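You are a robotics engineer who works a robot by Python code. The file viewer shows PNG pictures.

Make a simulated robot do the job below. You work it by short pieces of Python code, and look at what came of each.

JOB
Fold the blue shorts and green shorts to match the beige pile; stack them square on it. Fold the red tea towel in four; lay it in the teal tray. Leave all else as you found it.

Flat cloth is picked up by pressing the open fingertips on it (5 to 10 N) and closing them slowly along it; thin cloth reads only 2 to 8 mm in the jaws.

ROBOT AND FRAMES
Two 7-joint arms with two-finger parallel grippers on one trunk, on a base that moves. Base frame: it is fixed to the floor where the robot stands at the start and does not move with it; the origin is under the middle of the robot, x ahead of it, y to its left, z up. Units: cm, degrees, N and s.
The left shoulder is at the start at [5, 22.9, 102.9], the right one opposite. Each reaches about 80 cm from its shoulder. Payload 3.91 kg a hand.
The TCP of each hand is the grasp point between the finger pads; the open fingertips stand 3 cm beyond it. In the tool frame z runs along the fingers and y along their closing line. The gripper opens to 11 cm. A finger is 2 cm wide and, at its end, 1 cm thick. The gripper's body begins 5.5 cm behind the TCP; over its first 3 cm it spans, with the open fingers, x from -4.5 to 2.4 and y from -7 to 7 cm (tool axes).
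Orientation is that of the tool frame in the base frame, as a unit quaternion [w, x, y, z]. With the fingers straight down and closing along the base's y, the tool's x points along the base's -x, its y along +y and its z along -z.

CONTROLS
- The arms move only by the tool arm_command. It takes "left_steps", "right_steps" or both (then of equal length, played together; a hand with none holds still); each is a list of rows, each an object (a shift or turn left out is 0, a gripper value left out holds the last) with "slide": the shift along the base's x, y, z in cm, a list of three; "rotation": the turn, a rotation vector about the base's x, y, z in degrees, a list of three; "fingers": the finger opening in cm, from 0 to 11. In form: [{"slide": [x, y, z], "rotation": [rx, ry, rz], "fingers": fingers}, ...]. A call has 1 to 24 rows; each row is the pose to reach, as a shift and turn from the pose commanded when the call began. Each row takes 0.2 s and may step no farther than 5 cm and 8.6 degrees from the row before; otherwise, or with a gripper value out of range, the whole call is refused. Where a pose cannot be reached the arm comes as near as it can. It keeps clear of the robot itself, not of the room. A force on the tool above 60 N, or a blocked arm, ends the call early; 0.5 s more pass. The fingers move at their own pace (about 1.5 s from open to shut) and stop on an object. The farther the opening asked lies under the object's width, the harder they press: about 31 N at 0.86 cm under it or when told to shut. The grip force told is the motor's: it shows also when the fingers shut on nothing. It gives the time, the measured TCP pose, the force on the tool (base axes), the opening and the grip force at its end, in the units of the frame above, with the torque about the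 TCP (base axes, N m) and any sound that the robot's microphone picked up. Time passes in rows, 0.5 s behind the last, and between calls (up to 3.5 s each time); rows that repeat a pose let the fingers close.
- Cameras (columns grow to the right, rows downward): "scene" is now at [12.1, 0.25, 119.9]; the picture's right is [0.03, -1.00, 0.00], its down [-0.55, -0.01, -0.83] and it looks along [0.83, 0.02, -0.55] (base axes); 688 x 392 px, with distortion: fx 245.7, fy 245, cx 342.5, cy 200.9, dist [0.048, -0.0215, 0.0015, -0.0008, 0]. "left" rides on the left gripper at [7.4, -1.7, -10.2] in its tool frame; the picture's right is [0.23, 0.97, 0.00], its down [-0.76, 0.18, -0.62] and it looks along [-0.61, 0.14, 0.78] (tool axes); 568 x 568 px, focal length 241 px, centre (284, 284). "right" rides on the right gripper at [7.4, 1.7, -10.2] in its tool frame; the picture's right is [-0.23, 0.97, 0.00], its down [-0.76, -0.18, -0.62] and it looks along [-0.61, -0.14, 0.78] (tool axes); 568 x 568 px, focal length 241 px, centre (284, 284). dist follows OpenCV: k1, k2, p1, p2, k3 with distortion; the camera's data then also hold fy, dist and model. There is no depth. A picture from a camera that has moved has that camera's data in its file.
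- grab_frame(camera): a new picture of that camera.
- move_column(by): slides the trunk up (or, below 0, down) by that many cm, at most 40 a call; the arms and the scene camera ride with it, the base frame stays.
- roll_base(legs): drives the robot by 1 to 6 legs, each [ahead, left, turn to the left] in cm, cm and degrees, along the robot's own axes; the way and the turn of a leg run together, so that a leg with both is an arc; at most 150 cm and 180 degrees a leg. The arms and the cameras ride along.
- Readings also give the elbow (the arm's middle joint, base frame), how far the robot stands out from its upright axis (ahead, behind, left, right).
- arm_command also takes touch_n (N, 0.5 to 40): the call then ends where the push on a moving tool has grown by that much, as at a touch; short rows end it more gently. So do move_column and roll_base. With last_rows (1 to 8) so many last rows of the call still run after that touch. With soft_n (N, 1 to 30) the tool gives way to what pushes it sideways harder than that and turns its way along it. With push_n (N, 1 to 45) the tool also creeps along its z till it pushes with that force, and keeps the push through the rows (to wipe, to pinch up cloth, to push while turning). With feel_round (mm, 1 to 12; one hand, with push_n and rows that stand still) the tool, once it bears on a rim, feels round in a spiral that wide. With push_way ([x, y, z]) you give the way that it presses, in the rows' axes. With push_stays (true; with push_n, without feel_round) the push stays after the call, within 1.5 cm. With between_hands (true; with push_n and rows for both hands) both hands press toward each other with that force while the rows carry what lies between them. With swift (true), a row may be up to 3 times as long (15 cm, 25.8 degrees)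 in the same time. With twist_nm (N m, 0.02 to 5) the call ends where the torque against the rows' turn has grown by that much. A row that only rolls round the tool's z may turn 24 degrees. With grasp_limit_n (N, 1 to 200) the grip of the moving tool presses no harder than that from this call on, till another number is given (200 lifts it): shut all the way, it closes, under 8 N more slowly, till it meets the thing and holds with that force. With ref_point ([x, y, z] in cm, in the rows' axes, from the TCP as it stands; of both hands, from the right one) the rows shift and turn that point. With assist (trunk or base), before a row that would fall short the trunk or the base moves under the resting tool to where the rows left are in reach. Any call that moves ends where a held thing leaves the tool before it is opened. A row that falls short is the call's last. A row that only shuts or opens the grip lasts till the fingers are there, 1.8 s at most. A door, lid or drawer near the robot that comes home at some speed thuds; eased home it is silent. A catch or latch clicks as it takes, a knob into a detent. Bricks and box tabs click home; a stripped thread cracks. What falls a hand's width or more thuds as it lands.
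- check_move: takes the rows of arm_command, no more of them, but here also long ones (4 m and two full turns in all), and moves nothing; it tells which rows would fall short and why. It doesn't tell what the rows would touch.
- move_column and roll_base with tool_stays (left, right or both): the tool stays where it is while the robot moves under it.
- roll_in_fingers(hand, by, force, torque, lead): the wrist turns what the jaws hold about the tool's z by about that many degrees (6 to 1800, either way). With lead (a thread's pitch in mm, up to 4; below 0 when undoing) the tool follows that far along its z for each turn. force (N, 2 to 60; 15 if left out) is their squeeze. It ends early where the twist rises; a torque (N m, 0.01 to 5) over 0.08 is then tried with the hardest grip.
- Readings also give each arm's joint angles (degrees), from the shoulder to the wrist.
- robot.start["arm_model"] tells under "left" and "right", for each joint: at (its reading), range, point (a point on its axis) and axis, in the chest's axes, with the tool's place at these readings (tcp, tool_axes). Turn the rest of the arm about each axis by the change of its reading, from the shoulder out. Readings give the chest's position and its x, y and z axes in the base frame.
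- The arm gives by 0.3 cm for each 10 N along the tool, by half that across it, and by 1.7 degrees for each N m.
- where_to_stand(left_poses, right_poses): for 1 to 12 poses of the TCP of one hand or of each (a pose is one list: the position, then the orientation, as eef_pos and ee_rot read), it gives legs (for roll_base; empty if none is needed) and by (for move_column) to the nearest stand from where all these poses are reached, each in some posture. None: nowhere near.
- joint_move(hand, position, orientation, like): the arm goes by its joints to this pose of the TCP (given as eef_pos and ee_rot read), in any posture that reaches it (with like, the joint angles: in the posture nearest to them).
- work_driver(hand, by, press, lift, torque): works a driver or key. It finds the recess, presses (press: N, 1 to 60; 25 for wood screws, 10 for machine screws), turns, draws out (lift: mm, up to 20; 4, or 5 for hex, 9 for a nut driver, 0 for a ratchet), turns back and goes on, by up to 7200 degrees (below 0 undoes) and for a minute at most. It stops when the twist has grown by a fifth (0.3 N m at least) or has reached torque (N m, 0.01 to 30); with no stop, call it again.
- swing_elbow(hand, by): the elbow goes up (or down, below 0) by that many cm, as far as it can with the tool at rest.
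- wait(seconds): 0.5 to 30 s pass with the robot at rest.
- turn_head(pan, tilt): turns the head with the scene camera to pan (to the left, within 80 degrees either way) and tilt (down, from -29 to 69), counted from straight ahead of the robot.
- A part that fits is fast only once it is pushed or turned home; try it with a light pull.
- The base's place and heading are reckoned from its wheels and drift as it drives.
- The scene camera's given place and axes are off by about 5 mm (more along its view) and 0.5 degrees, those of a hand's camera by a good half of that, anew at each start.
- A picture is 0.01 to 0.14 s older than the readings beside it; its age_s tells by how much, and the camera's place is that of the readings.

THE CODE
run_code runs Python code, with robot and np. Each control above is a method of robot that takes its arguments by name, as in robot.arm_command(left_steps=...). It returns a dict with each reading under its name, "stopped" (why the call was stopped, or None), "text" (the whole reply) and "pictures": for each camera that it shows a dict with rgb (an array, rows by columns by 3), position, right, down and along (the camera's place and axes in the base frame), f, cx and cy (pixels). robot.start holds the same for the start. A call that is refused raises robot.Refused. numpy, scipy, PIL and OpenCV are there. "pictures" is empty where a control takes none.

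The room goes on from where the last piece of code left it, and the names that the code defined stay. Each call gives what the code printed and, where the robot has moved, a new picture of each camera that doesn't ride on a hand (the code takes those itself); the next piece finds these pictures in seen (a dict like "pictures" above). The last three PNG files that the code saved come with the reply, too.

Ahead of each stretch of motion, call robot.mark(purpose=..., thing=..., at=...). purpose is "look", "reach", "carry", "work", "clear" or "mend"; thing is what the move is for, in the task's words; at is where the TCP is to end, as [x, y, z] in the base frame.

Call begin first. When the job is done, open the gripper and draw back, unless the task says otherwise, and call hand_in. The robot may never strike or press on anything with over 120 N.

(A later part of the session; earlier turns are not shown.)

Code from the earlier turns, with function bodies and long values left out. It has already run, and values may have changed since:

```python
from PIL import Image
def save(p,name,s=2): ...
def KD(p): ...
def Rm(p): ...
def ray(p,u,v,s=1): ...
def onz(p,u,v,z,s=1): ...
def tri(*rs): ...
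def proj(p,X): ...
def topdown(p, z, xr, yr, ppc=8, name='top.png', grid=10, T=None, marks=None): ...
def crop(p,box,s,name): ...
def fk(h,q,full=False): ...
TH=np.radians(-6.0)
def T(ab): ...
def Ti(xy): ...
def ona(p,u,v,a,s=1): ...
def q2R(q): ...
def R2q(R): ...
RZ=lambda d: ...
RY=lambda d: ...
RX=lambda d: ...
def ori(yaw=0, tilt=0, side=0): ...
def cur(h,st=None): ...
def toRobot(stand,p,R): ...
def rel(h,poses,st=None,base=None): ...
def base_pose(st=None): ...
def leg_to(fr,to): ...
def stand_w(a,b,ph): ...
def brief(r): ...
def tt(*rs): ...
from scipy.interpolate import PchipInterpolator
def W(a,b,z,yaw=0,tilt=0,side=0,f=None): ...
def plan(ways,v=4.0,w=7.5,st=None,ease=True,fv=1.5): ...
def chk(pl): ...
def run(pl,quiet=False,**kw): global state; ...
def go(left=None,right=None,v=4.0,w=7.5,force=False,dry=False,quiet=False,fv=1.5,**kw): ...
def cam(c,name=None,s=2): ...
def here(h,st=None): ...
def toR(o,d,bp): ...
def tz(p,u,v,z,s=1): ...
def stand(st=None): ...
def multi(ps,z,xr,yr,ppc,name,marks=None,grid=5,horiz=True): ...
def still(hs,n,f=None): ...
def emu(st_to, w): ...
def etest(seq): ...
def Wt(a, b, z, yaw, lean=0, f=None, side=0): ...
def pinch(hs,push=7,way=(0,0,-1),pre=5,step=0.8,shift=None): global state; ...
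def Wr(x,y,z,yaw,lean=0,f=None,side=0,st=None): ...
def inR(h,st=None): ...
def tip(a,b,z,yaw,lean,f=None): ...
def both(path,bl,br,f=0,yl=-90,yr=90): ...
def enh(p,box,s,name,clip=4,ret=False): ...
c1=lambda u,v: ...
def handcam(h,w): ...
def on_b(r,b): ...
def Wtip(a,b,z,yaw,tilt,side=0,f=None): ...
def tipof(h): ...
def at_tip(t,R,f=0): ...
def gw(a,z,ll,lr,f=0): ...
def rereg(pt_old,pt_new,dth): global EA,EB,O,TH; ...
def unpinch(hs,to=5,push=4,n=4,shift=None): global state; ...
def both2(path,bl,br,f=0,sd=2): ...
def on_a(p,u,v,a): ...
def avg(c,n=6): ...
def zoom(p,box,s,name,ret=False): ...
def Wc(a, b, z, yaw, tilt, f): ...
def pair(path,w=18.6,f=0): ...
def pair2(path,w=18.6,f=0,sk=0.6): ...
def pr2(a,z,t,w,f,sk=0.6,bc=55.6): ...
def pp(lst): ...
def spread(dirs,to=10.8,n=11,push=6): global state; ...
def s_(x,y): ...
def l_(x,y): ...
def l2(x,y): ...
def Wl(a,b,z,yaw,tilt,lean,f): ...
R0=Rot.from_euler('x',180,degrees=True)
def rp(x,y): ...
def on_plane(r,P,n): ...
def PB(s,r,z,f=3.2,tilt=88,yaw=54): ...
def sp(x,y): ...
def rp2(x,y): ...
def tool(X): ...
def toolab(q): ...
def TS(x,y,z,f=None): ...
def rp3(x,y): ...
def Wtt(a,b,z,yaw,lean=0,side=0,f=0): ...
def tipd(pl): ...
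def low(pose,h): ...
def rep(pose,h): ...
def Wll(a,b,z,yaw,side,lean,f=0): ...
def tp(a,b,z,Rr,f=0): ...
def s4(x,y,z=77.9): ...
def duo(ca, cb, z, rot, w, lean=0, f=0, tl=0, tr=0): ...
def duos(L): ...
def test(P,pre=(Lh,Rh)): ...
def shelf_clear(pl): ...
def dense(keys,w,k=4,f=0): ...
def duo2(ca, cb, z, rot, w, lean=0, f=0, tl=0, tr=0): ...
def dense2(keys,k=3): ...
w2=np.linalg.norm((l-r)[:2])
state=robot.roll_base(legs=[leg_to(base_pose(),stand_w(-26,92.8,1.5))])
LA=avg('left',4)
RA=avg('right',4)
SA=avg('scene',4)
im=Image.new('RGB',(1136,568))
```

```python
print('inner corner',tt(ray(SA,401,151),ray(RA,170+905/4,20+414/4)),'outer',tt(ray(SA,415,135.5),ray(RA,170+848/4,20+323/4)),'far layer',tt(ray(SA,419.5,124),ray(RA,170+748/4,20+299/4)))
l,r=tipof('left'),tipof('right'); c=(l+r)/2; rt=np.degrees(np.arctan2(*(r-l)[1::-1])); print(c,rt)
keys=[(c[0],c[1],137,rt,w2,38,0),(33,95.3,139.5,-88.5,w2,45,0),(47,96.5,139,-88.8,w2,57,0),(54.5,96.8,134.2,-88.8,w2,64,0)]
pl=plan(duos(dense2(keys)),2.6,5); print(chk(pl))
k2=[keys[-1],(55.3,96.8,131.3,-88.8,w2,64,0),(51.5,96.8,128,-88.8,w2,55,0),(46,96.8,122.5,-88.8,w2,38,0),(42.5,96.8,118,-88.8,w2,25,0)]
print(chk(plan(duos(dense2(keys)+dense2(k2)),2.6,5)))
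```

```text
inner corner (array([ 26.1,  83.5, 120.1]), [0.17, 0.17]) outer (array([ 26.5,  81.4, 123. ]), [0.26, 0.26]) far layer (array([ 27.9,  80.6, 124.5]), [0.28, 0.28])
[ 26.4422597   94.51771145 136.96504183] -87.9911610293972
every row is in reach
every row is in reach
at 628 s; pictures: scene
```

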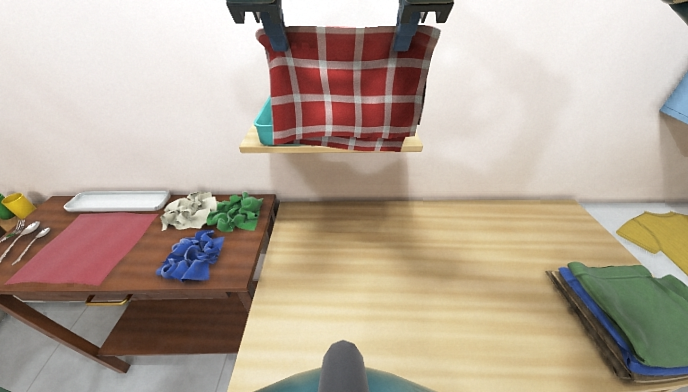

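```python
keys=[(c[0],c[1],137,rt,w2,38,0),(31.5,95.2,140,-88.5,w2,45,0),(46,96.5,139.8,-88.8,w2,57,0),(54,96.8,134.2,-88.8,w2,64,0)]
robot.mark(purpose='carry',thing='red tea towel',at=[*T([51.3,88.5]),135.5])
go(**duos(dense2(keys)),v=2.6,w=5)
LA=avg('left',3); RA=avg('right',3); SA=avg('scene',3); zoom(SA,(230,40,450,170),5,'z1.png')
im=Image.new('RGB',(1136,568)); im.paste(Image.fromarray(LA['rgb']),(0,0)); im.paste(Image.fromarray(RA['rgb']),(568,0)); im.save('h.png')
print(tipof('left'),tipof('right'))
```

```text
stopped None; time 630.9; robot x, y, heading [38.59, 70.22, -2.3]; chest position [38.62, 70.23, 128.03]; stands out [80.0, 30.0, 31.0, 30.0]; 
left ab z [ 51.2 104.9 135.6] F [0.3, 0.3, 1.7] gap 0.31 grip 31.4 q [106.5, 7.0, -91.1, 40.2, -119.8, 50.9, -46.1] elb [  8. 119. 137.]
right ab z [ 51.5  88.5 135.5] F [0.5, 1.0, 0.1] gap 0.31 grip 31.7 q [103.5, 0.9, -81.7, 34.8, -128.8, 54.4, 133.2] elb [ 10.  73. 136.]
  > left joints allow a turn about the tool's z of: [130.0, -230.0]
  > right joints allow a turn about the tool's z of: [40.0, -310.0]
  > stops so far: 1
[ 53.85113609 105.00009237 134.2473027 ] [ 54.17564769  88.52579796 134.15581887]
at 632 s; pictures: scene, z1.png, h.png
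```

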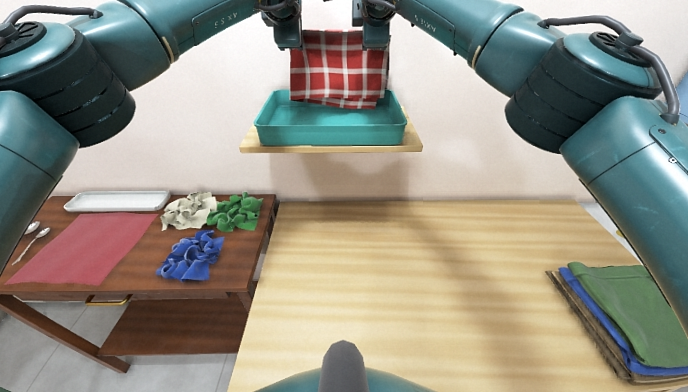

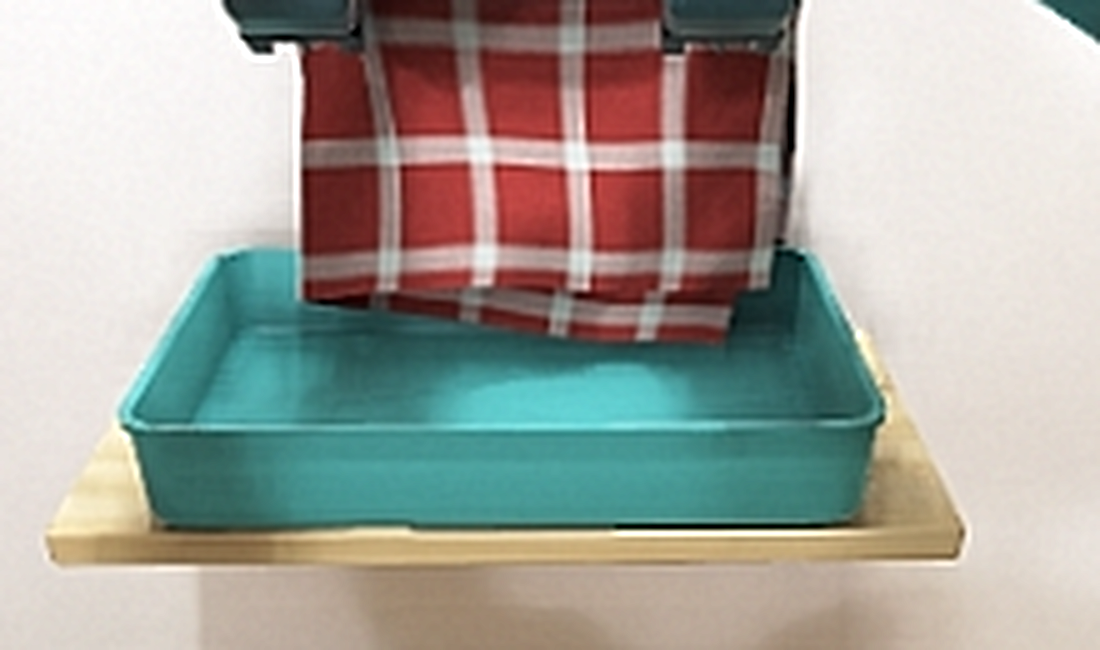

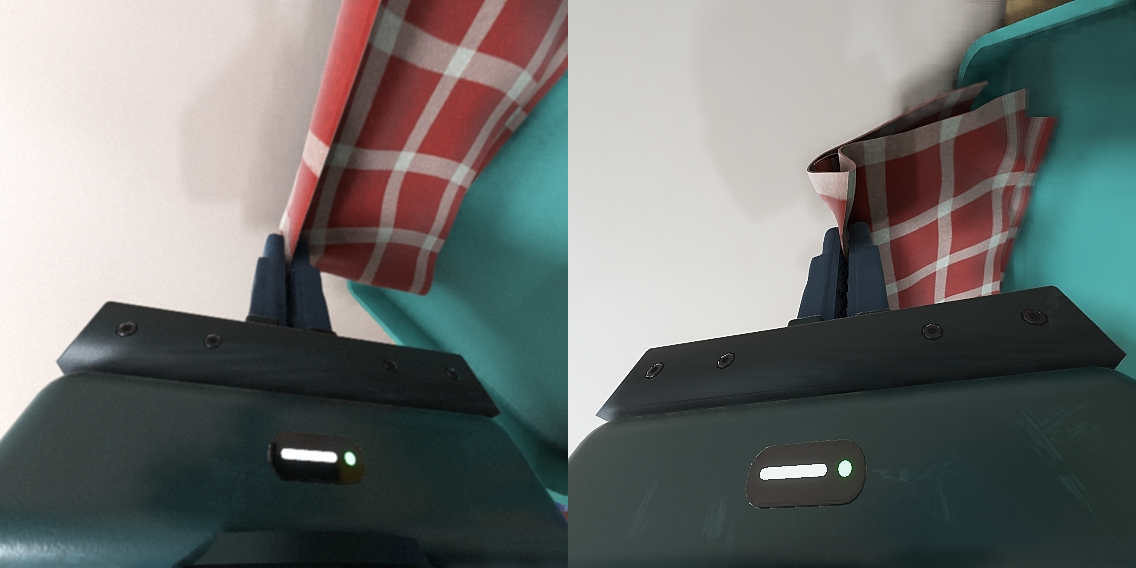

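```python
def s5(x,y): return ray(SA,230+(x+.5)/5-.5,40+(y+.5)/5-.5)
print('inner corner',tt(s5(725,342),ray(RA,1056-568,117)),'outer',tt(s5(768,288),ray(RA,1026-568,88)),'far layer',tt(s5(788,243),ray(RA,988-568,82)))
print('left corner',tt(s5(302,299),ray(LA,429,293)))
print('rim FR',tt(s5(806,254),ray(RA,971-568,46)),'rim FL',tt(s5(221,256),ray(LA,348,283)))
for z in(120.3,120.8,121.3): print(z,'near rim',tz(SA,330,40+424/5,z),'far rim',tz(SA,284,40+249/5,z))
for z in(114.8,115.3): print(z,'tray foot',tz(SA,330,40+523/5,z),'shelf edge',tz(SA,330,40+532/5,z),'floor far',tz(SA,284,40+332/5,z+0.4))
```

```text
inner corner (array([ 54.3,  86.1, 116.9]), [0.29, 0.29]) outer (array([ 55.1,  83.9, 119.6]), [0.34, 0.34]) far layer (array([ 56.4,  83. , 121.5]), [0.27, 0.27])
left corner (array([ 50.2, 108.4, 120.5]), [0.19, 0.19])
rim FR (array([ 59.7,  81.2, 119.8]), [0.52, 0.52]) rim FL (array([ 59. , 114.9, 119.6]), [0.12, 0.12])
120.3 near rim [36.4 97.4] far rim [ 58.2 111.8]
120.8 near rim [35.4 97.4] far rim [ 56.6 111.4]
121.3 near rim [34.3 97.3] far rim [ 55.1 111. ]
114.8 tray foot [37.8 97.7] shelf edge [36.9 97.7] floor far [ 59.3 112.9]
115.3 tray foot [36.9 97.6] shelf edge [36.  97.6] floor far [ 58.  112.6]
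at 632 s; pictures: none, as the robot has not moved
```

```python
LA=avg('left',4); RA=avg('right',4); SA=avg('scene',5)
zoom(LA,(270,0,568,320),3.5,'z2.png'); zoom(RA,(220,50,520,320),3.5,'z3.png'); zoom(SA,(270,25,410,125),8,'z1.png')
```

```text
at 633 s; pictures: z2.png, z3.png, z1.png
```

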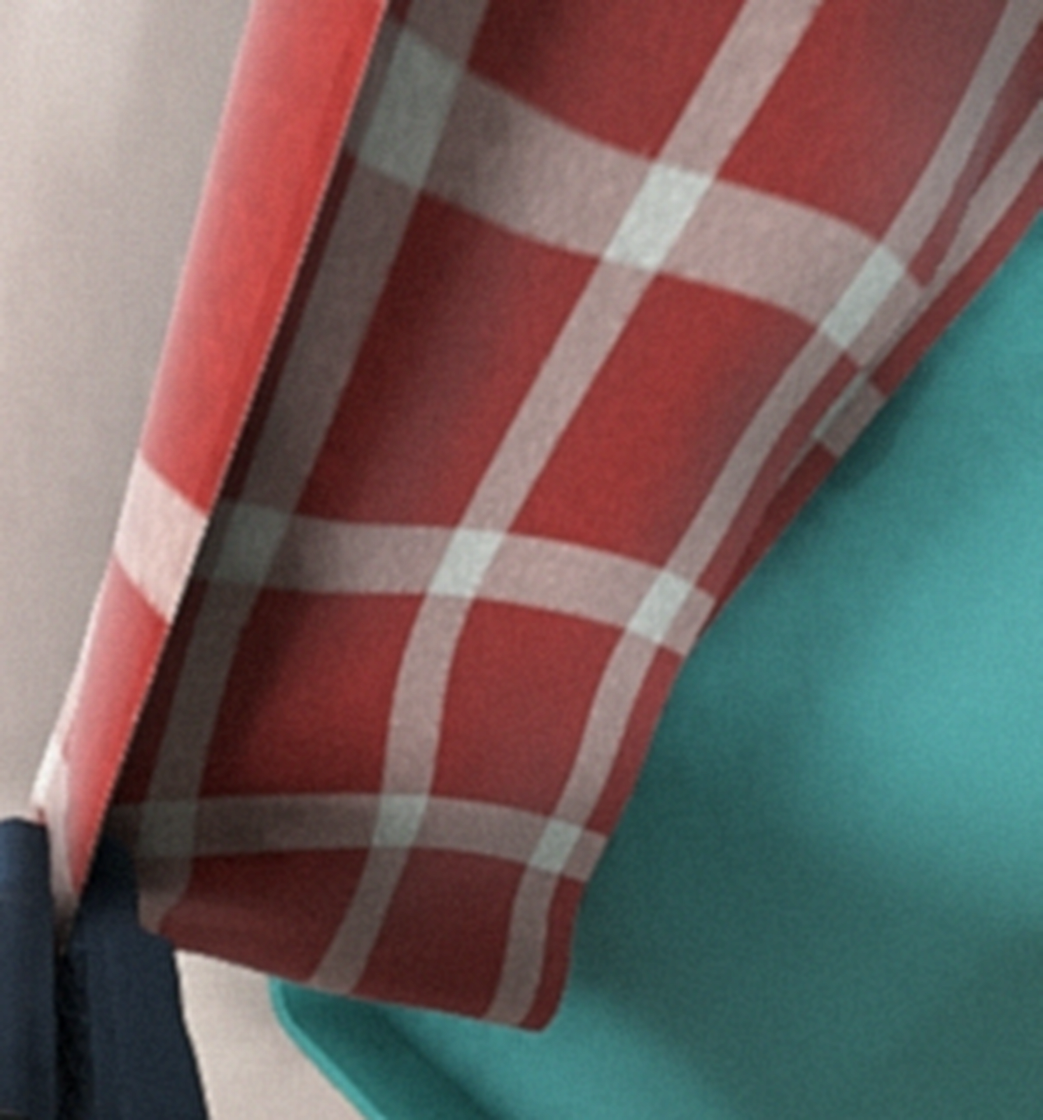

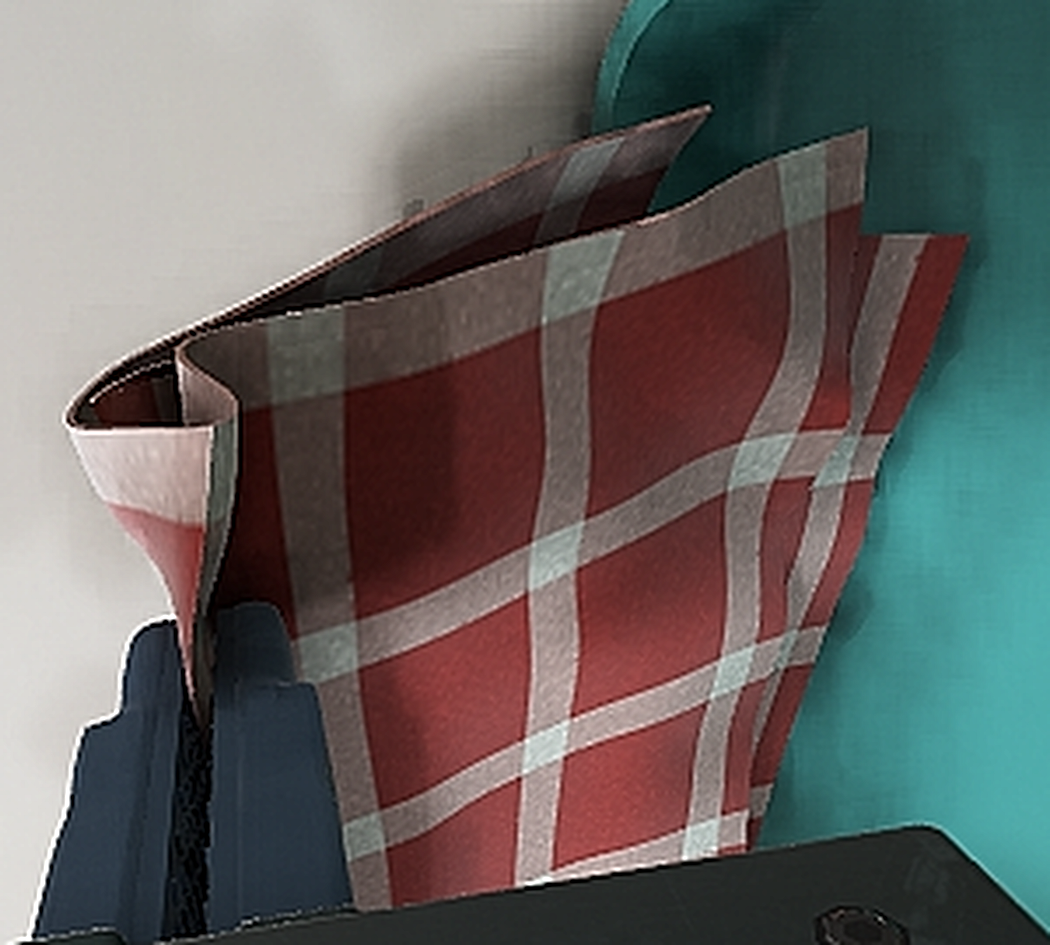

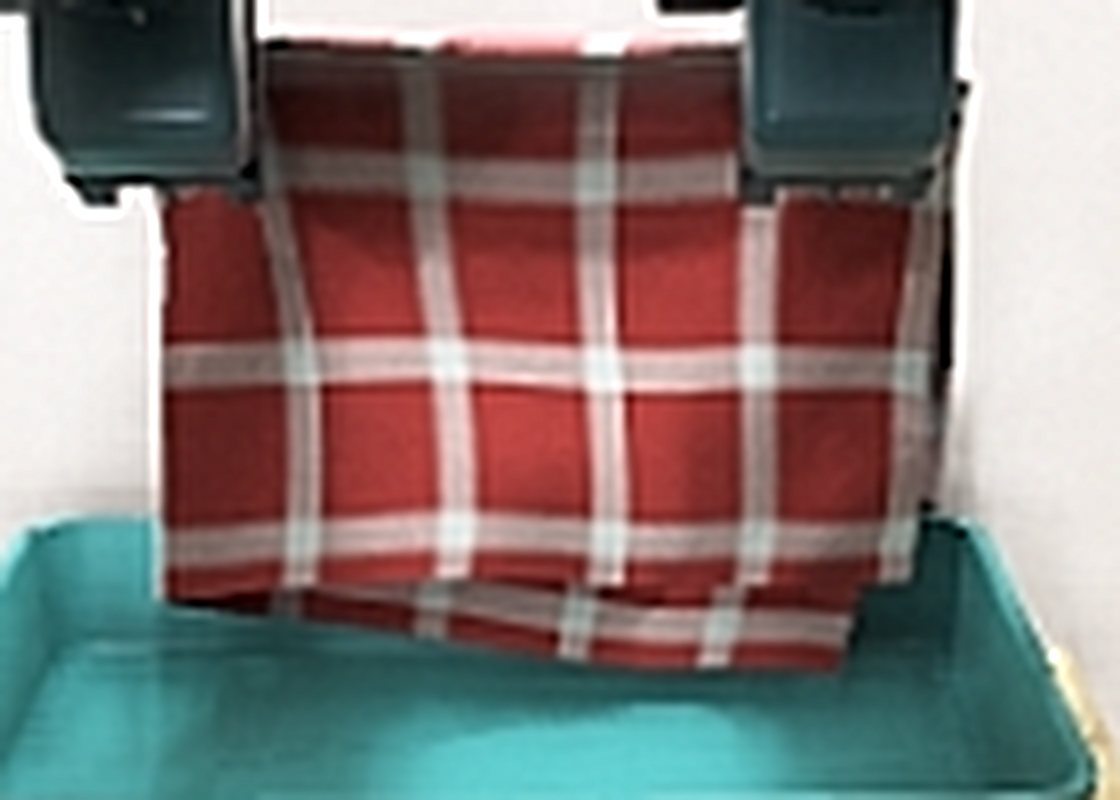

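```python
def s8(x,y): return ray(SA,270+(x+.5)/8-.5,25+(y+.5)/8-.5)
def l3(x,y): return ray(LA,270+(x+.5)/3.5-.5,(y+.5)/3.5-.5)
def r3(x,y): return ray(RA,220+(x+.5)/3.5-.5,50+(y+.5)/3.5-.5)
print('row3',[tt(s8(*s),l3(*q)) for s,q in[((163,548),(512,1022)),((302,542),(556,846)),((456,530),(659,607)),((608,537),(860,296))]])
print('row2',[tt(s8(*s),l3(*q)) for s,q in[((164,368),(332,985)),((301,362),(400,820)),((447,357),(466,563)),((601,367),(659,218))]])
print('row3 R',[tt(s8(*s),r3(*q)) for s,q in[((608,537),(703,836)),((759,543),(735,670)),((897,540),(760,458))]])
print('row3 R alt',[tt(s8(*s),r3(*q)) for s,q in[((456,530),(703,836)),((608,537),(735,670)),((759,543),(760,458)),((897,540),(802,185))]])
```

```text
row3 [(array([ 50.6, 108.3, 121.9]), [0.15, 0.15]), (array([ 52.4, 104.3, 121.6]), [0.04, 0.04]), (array([ 53.4,  99.4, 121.7]), [0.07, 0.07]), (array([ 53.6,  94.3, 121.6]), [0.09, 0.09])]
row2 [(array([ 52.5, 108. , 126.6]), [0.1, 0.1]), (array([ 52.9, 103.9, 126.8]), [0.07, 0.07]), (array([ 54.5,  99.5, 126.6]), [0.11, 0.11]), (array([ 54.3,  94.6, 126.4]), [0.12, 0.12])]
row3 R [(array([ 51.1,  95.2, 123.5]), [1.38, 1.38]), (array([ 51.3,  90.6, 123.3]), [1.48, 1.48]), (array([ 51.8,  86.4, 123.1]), [1.5, 1.5])]
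row3 R alt [(array([ 53.7,  99.4, 121.6]), [0.1, 0.1]), (array([ 54. ,  94.3, 121.2]), [0.25, 0.25]), (array([ 54.5,  89.2, 120.9]), [0.25, 0.25]), (array([ 54.6,  84.5, 121. ]), [0.41, 0.41])]
at 633 s; pictures: none, as the robot has not moved
```

```python
def lr(aL,zL,aR,zR,lean,f=0,bc=96.8):
    db=np.sqrt(w2**2-(aL-aR)**2-(zL-zR)**2); yaw=-90+np.degrees(np.arctan2(aR-aL,db))*0.7+0.4
    Rr=RZ(np.degrees(TH))*RZ(yaw)*RX(lean)*R0
    return [tp(aL,bc+db/2,zL,Rr,f),tp(aR,bc-db/2,zR,Rr,f)]
def denseL(keys,k=2):
    K=np.array(keys,float); t=np.arange(len(K)); ts=np.linspace(0,len(K)-1,(len(K)-1)*k+1)[1:]
    return [lr(*q) for q in PchipInterpolator(t,K)(ts)]
keys=[(53.85,134.2,54.15,134.2,64),(57.5,131.8,56.8,133.0,70),(57.4,128.6,55.6,130.8,68),(52,127.6,52.6,128.0,58),(47,123.3,47.4,123.3,42)]
fin=[keys[-1],(42.3,118.0,42.6,118.0,26)]
pl=plan(duos(denseL(keys)+denseL(fin)),1.8,5); print(chk(pl))
for i in range(0,len(pl['left']),2): print(rep(pl['left'][i],'left'),'|',rep(pl['right'][i],'right'))
```

```text
every row is in reach
minz 131.2 maxa 49.9 (z 143.9) b 95.2..109.5 | minz 131.3 maxa 50.1 (z 144.0) b 78.6..93.0
minz 128.4 maxa 52.0 (z 141.6) b 95.5..109.8 | minz 129.5 maxa 51.3 (z 142.7) b 79.0..93.3
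minz 125.3 maxa 52.5 (z 138.3) b 95.9..110.4 | minz 127.5 maxa 50.7 (z 140.5) b 79.6..94.0
minz 125.8 maxa 49.8 (z 138.1) b 95.4..109.6 | minz 126.8 maxa 49.5 (z 139.1) b 78.9..93.1
minz 126.2 maxa 47.8 (z 137.5) b 94.9..109.5 | minz 126.2 maxa 48.7 (z 137.5) b 78.2..92.9
minz 125.4 maxa 46.8 (z 135.3) b 95.0..109.5 | minz 125.3 maxa 47.4 (z 135.2) b 78.4..93.0
minz 124.2 maxa 46.0 (z 132.5) b 95.2..109.6 | minz 124.2 maxa 46.4 (z 132.5) b 78.5..93.0
minz 122.9 maxa 45.1 (z 129.5) b 95.2..109.6 | minz 122.9 maxa 45.5 (z 129.5) b 78.6..93.1
at 633 s; pictures: scene
```

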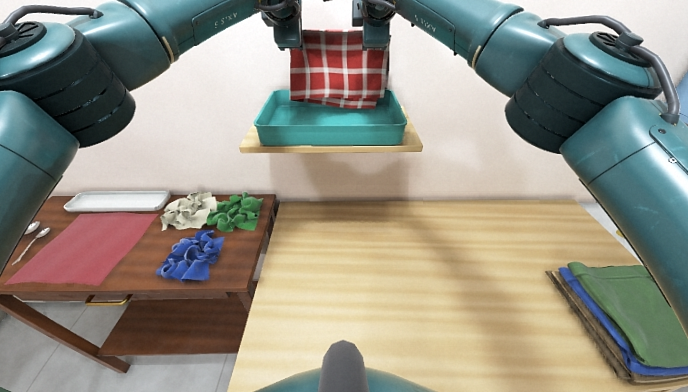

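```python
robot.mark(purpose='carry',thing='red tea towel',at=[*T([41.3,88.5]),120.7])
go(**duos(denseL(keys[:4])),v=1.8,w=5,touch_n=None) if False else go(**duos(denseL(keys[:4])),v=1.8,w=5)
LA=avg('left',3); RA=avg('right',3); SA=avg('scene',3); zoom(SA,(250,45,430,160),6,'z1.png')
im=Image.new('RGB',(1136,568)); im.paste(Image.fromarray(LA['rgb']),(0,0)); im.paste(Image.fromarray(RA['rgb']),(568,0)); im.save('h.png')
print(tipof('left'),tipof('right'))
```

```text
stopped None; time 635.2; robot x, y, heading [38.59, 70.22, -2.3]; chest position [38.62, 70.23, 128.03]; stands out [79.0, 30.0, 34.0, 31.0]; 
left ab z [ 49.4 105.  129.2] F [0.5, -0.2, 1.5] gap 0.31 grip 30.9 q [103.0, 11.6, -93.0, 50.6, -121.2, 54.9, -39.6] elb [  9. 121. 135.]
right ab z [ 50.   88.5 129.6] F [0.3, 1.4, 0.3] gap 0.31 grip 30.2 q [99.3, 5.9, -83.1, 45.5, -129.1, 58.2, 137.8] elb [ 11.  70. 133.]
  > left joints allow a turn about the tool's z of: [130.0, -230.0]
  > right joints allow a turn about the tool's z of: [40.0, -310.0]
  > stops so far: 1
[ 51.9299348  105.07475243 127.60113766] [ 52.56282914  88.55675136 128.05593766]
at 636 s; pictures: scene, z1.png, h.png
```

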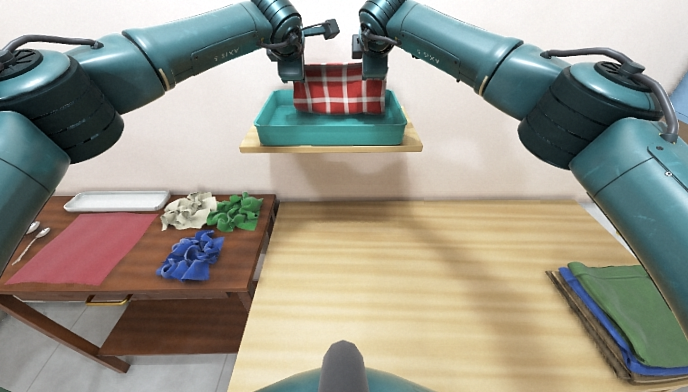

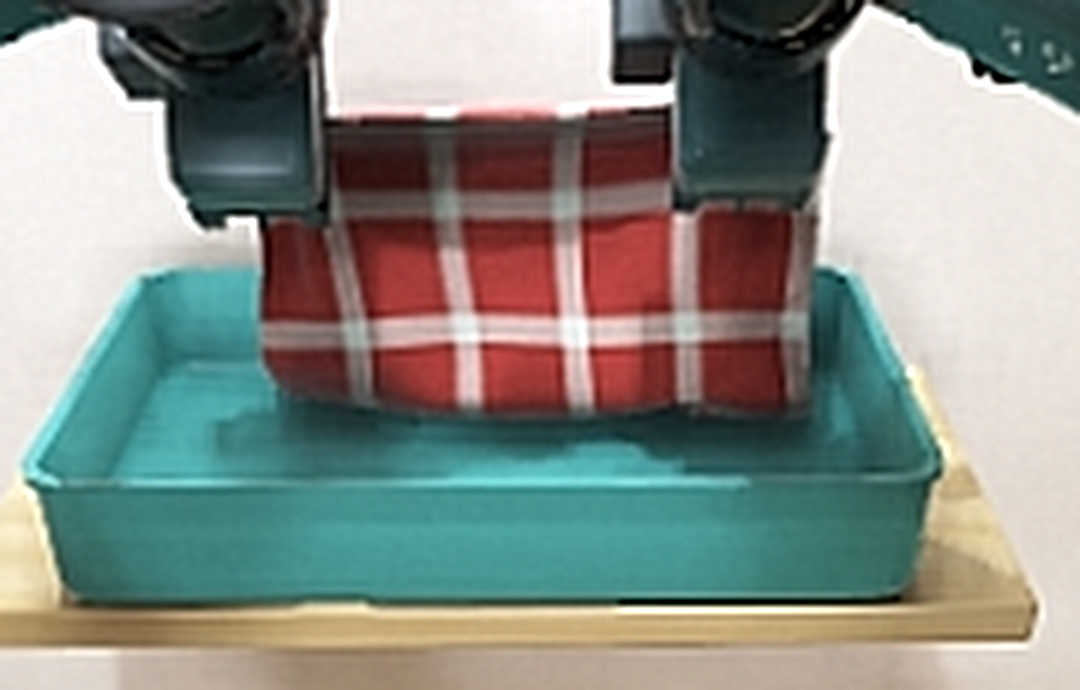

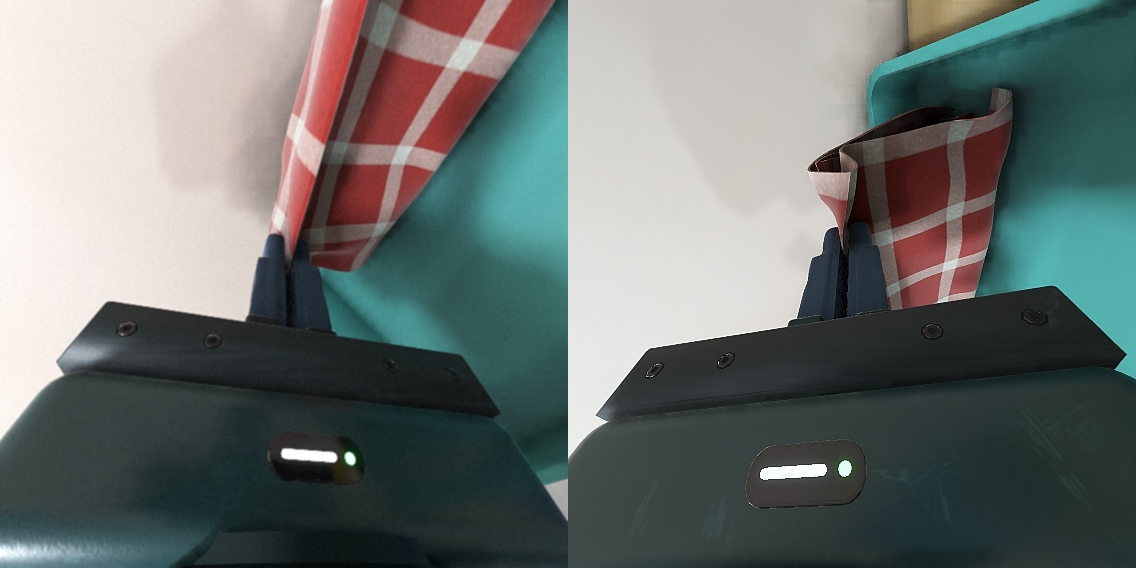

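```python
RA=avg('right',6)
a=np.asarray(zoom(RA,(280,50,470,200),6.5,None)).astype(float)/255; Image.fromarray((255*a**0.5).astype('uint8')).save('z2.png')
print(np.r_[Ti(RA['position']),RA['position'][2]])
```

```text
[ 40.64466653  80.77424553 133.68      ]
at 636 s; pictures: z2.png
```

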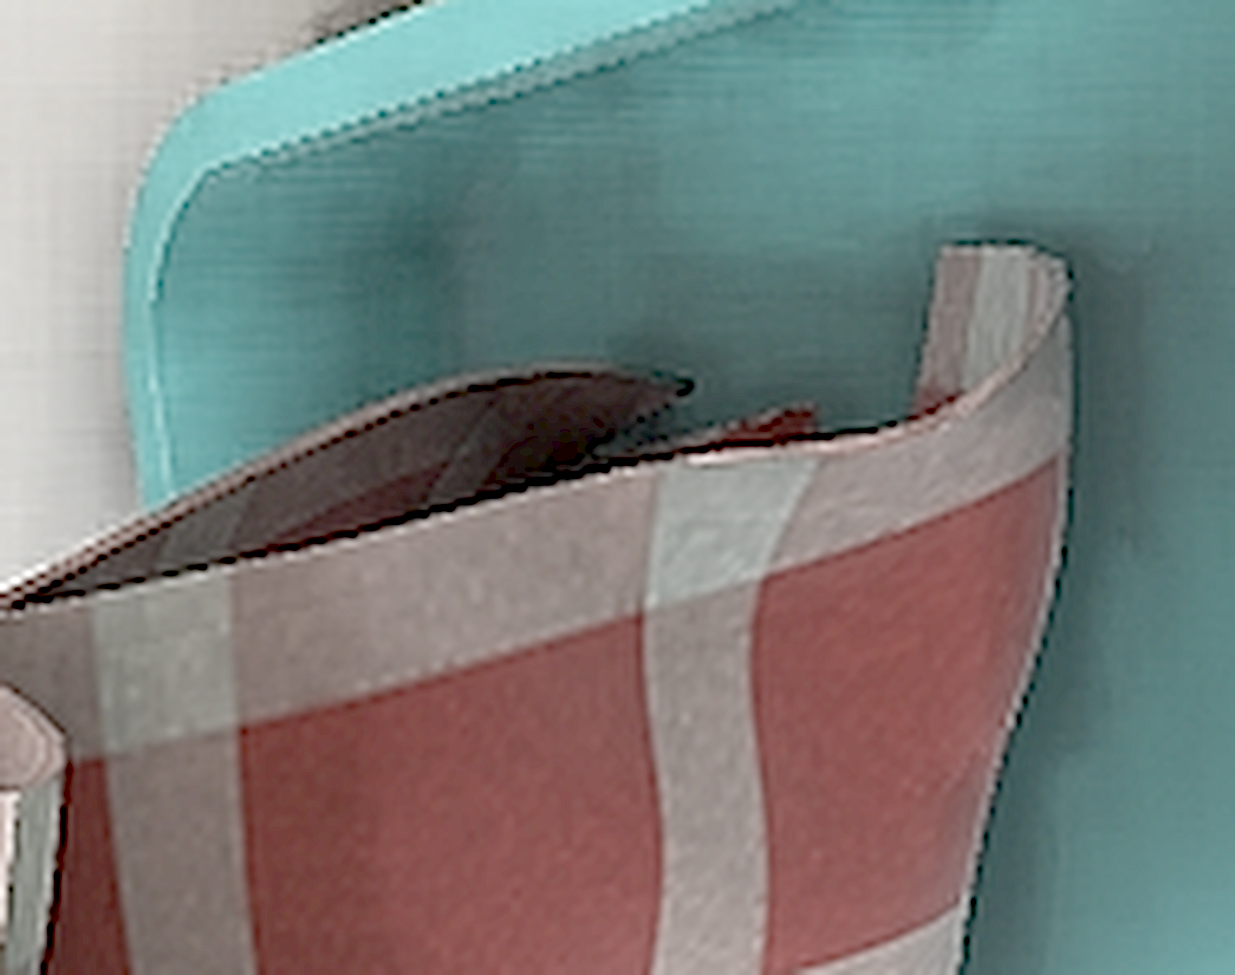

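```python
def r6(x,y): return ray(RA,280+(x+.5)/6.5-.5,50+(y+.5)/6.5-.5)
def at_z(r,z): o,d=r; x=o+d*(z-o[2])/d[2]; return np.r_[Ti(x),z].round(1)
def at_b(r,b):
    o,d=r; b0=Ti(o)[1]; db=Ti(o+d)[1]-b0; x=o+d*(b-b0)/db; return np.r_[Ti(x),x[2]].round(1)
for nm,q in[('far corner',(692,385)),('far stripe1',(530,372)),('far stripe1b',(470,380)),('far stripe2',(205,505)),('outer corner',(940,248)),('inner corner',(815,410))]:
    print(nm,[at_z(r6(*q),z) for z in(115,117,119,122)])
```

```text
far corner [array([ 56.5,  84.1, 115. ]), array([ 54.8,  83.7, 117. ]), array([ 53.1,  83.4, 119. ]), array([ 50.5,  82.8, 122. ])]
far stripe1 [array([ 59.1,  83.8, 115. ]), array([ 57.1,  83.5, 117. ]), array([ 55.1,  83.2, 119. ]), array([ 52.2,  82.7, 122. ])]
far stripe1b [array([ 60.2,  83.8, 115. ]), array([ 58.1,  83.5, 117. ]), array([ 56. ,  83.2, 119. ]), array([ 52.9,  82.7, 122. ])]
far stripe2 [array([ 66.6,  85.3, 115. ]), array([ 63.8,  84.8, 117. ]), array([ 61. ,  84.3, 119. ]), array([ 56.9,  83.6, 122. ])]
outer corner [array([ 53.4,  83.1, 115. ]), array([ 52.1,  82.8, 117. ]), array([ 50.7,  82.6, 119. ]), array([ 48.6,  82.2, 122. ])]
inner corner [array([ 54.7,  84.4, 115. ]), array([ 53.2,  84. , 117. ]), array([ 51.7,  83.6, 119. ]), array([ 49.5,  83. , 122. ])]
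at 636 s; pictures: none, as the robot has not moved
```

```python
k3=[(51.93,127.6,52.56,128.05,58),(49.3,126.1,49.6,126.5,50),(44.3,121.2,44.6,121.2,34)]
go(**duos(denseL(k3)),v=1.8,w=5)
LA=avg('left',3); RA=avg('right',4); SA=avg('scene',3); zoom(SA,(250,45,430,160),6,'z1.png')
im=Image.new('RGB',(1136,568)); im.paste(Image.fromarray(LA['rgb']),(0,0)); im.paste(Image.fromarray(RA['rgb']),(568,0)); im.save('h.png')
multi([RA],115.4,(34,64),(76,110),28,'z2.png',[tipof('right')[:2]],2)
print(tipof('left'),tipof('right'))
```

```text
stopped None; time 637.5; robot x, y, heading [38.59, 70.22, -2.3]; chest position [38.62, 70.25, 128.03]; stands out [71.0, 30.0, 35.0, 32.0]; 
left ab z [ 42.7 105.1 123.7] F [0.3, -0.5, 1.2] gap 0.31 grip 31.1 q [102.1, 14.5, -89.8, 56.2, -104.8, 74.0, -46.4] elb [  8. 123. 134.]
right ab z [ 42.9  88.5 123.7] F [0.6, 1.0, 0.6] gap 0.31 grip 31.2 q [97.5, 8.5, -79.6, 52.9, -114.9, 79.2, 134.7] elb [ 11.  68. 132.]
  > left joints allow a turn about the tool's z of: [120.0, -220.0]
  > right joints allow a turn about the tool's z of: [40.0, -310.0]
  > stops so far: 1
[ 44.34046885 105.14668909 121.18686104] [ 44.58338331  88.495039   121.18434501]
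at 638 s; pictures: scene, z1.png, h.png, z2.png
```

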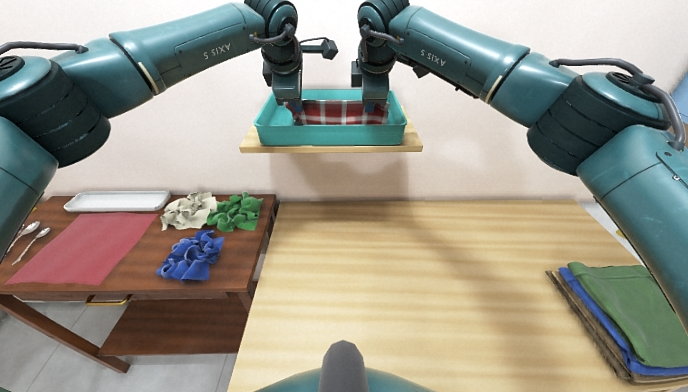

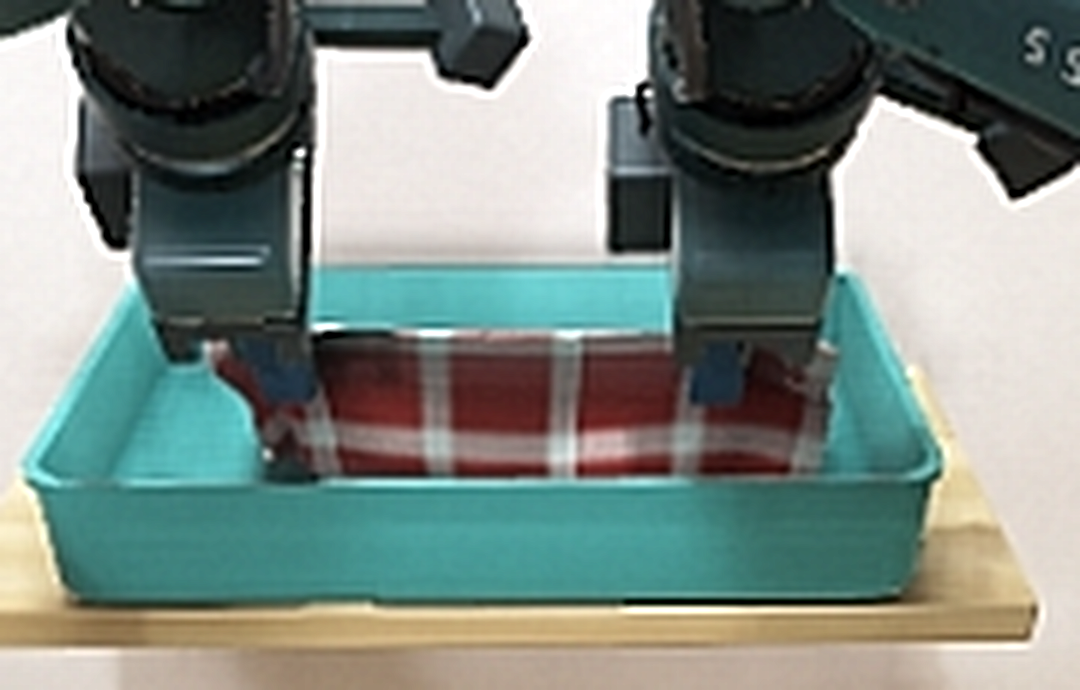

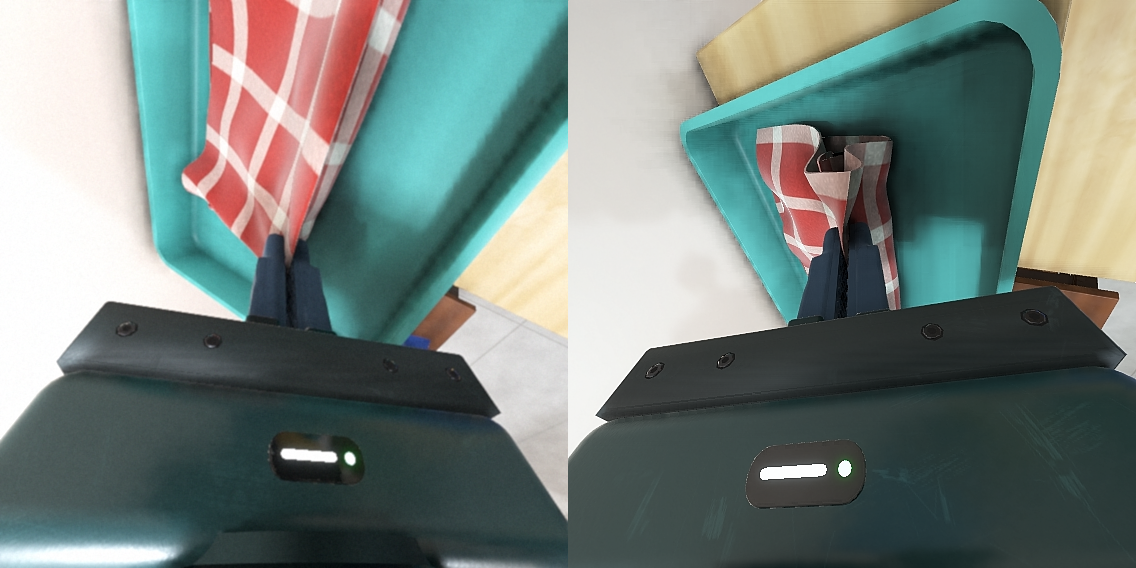

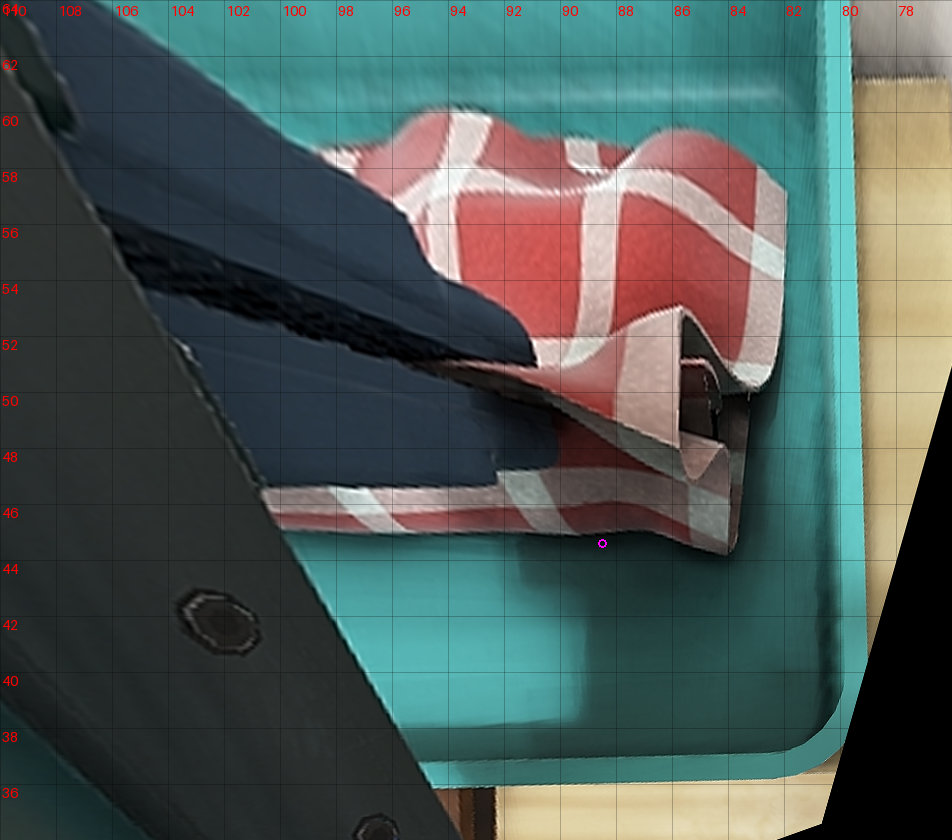

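```python
print('rim inner R',tz(RA,1030-568,170,120),tz(RA,1016-568,270,120),'outer',tz(RA,1050-568,170,120))
print('rim L',tz(LA,545,150,120),tz(LA,440,285,120),'outer',tz(LA,560,160,120),tz(LA,455,290,120))
zoom(LA,(150,0,568,340),3,'z1.png'); zoom(RA,(160,90,360,310),5,'z2.png')
k4=[(44.3,121.2,44.6,121.2,34),(42.2,119.6,42.4,119.6,27),(41.4,117.8,41.6,117.8,22)]
print(chk(plan(duos(denseL(k4)),1.2,4)))
```

```text
rim inner R [36.3 84.6] [35.9 89.2] outer [35.7 84.6]
rim L [36.1 97.1] [ 35.8 103.2] outer [35.5 97.2] [ 35.1 103.1]
every row is in reach
at 638 s; pictures: scene, z1.png, z2.png
```

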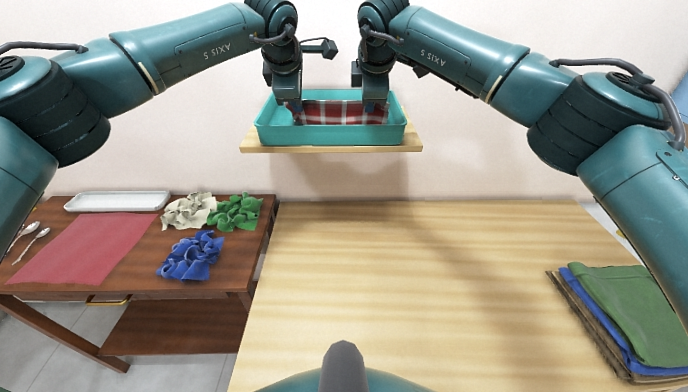

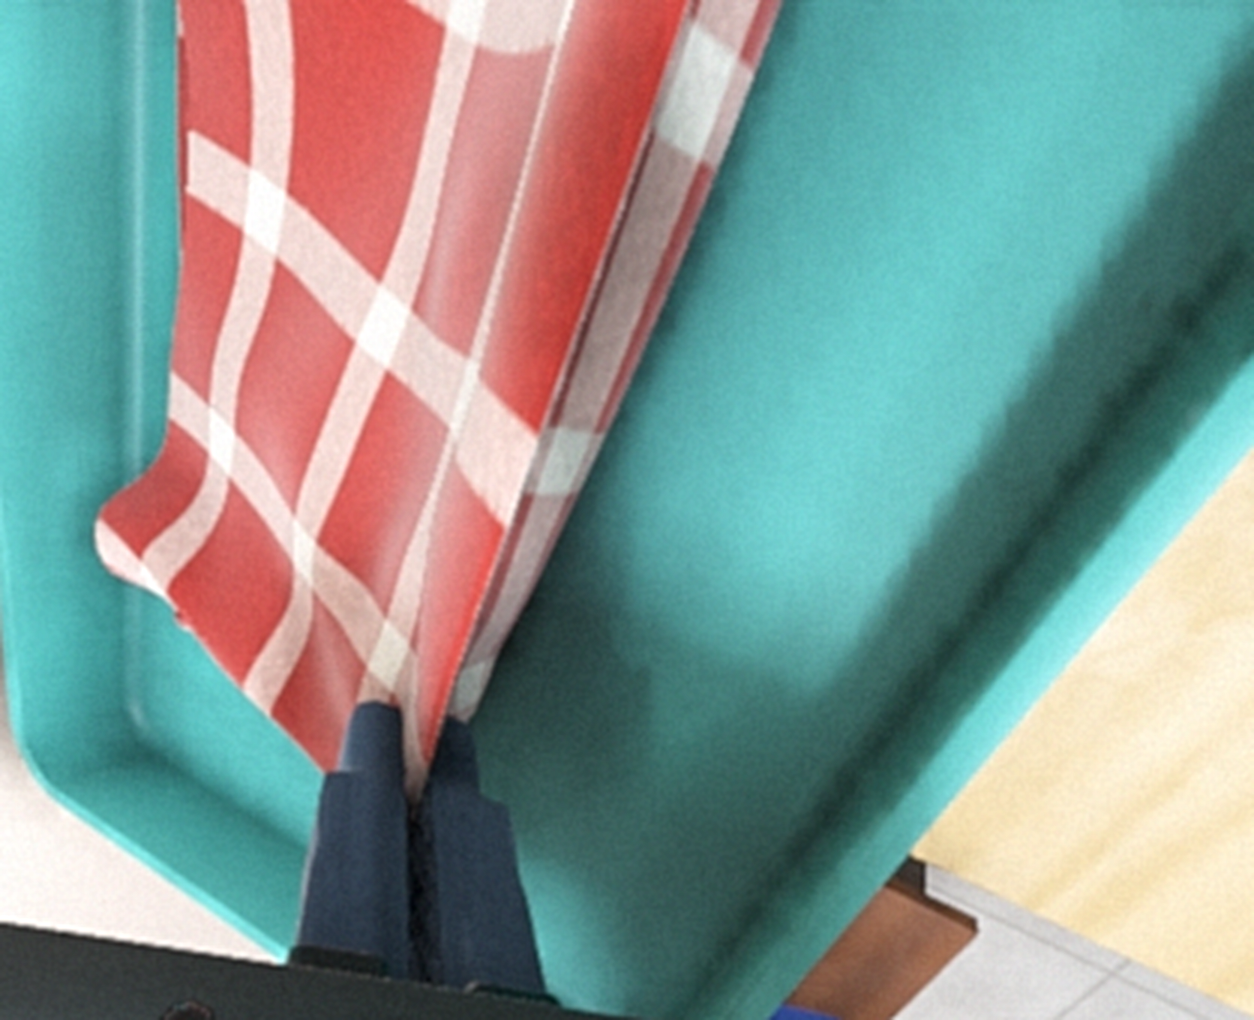

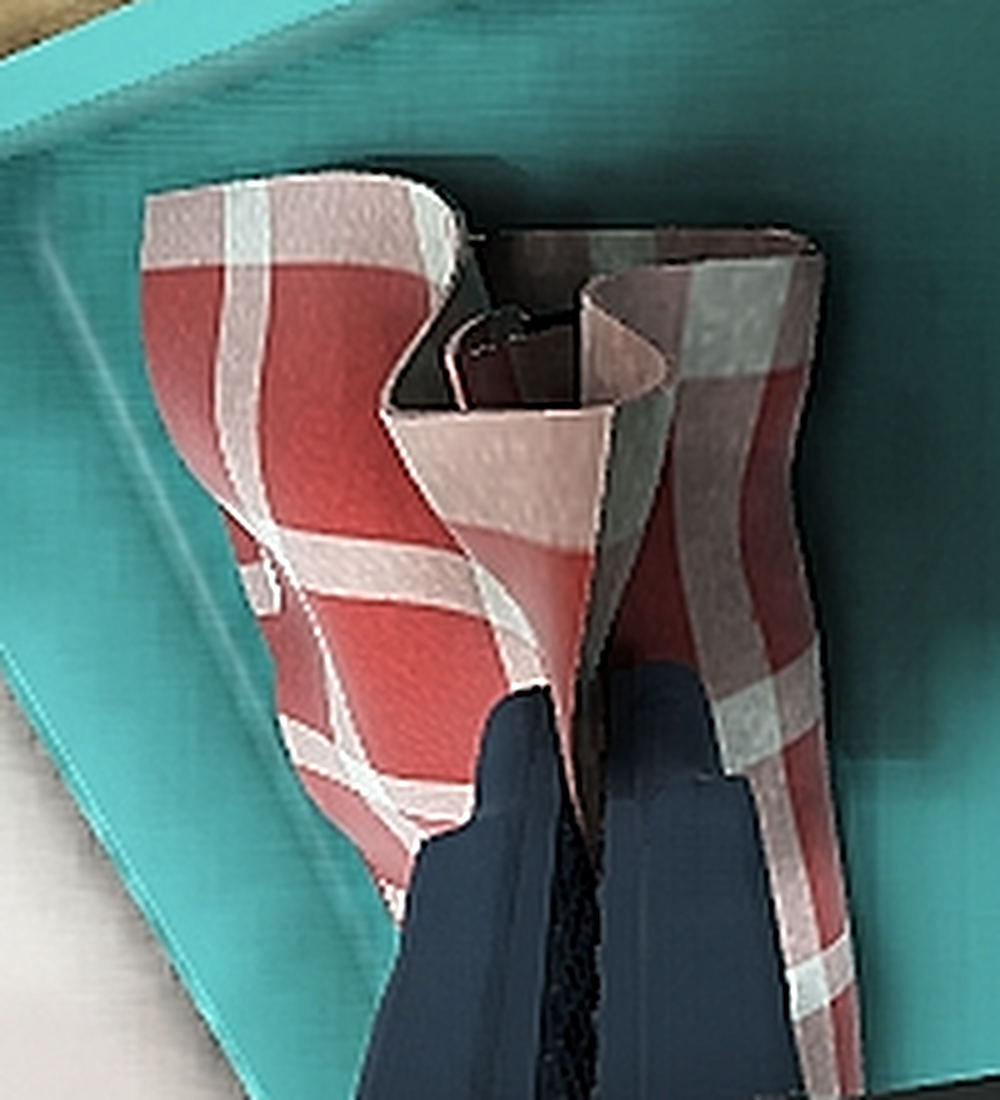

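```python
k4=[(44.3,121.2,44.6,121.2,34),(41.2,120.1,41.4,120.1,27),(40.1,118.9,40.3,118.9,21),(40.5,117.7,40.7,117.7,20)]
go(**duos(denseL(k4)),v=1.2,w=4)
LA=avg('left',3); RA=avg('right',4); SA=avg('scene',3)
zoom(LA,(100,0,520,340),3,'z1.png'); zoom(RA,(130,60,400,310),4,'z2.png')
print(tipof('left'),tipof('right'))
```

```text
stopped None; time 639.4; robot x, y, heading [38.59, 70.22, -2.3]; chest position [38.55, 70.24, 128.04]; stands out [69.0, 30.0, 34.0, 31.0]; 
left ab z [ 39.4 105.  120.6] F [0.2, 0.7, 3.1] gap 0.31 grip 31.1 q [100.2, 13.4, -88.6, 53.4, -96.8, 83.3, -50.5] elb [  9. 122. 134.]
right ab z [ 39.6  88.5 120.7] F [0.4, -0.3, 3.2] gap 0.31 grip 31.2 q [96.0, 6.5, -78.2, 49.0, -107.3, 88.7, 132.1] elb [ 11.  69. 132.]
  > left joints allow a turn about the tool's z of: [120.0, -220.0]
  > right joints allow a turn about the tool's z of: [40.0, -300.0]
  > stops so far: 1
[ 40.48078584 105.05622799 117.77325186] [ 40.67141257  88.51350209 117.88176836]
at 639 s; pictures: scene, z1.png, z2.png
```

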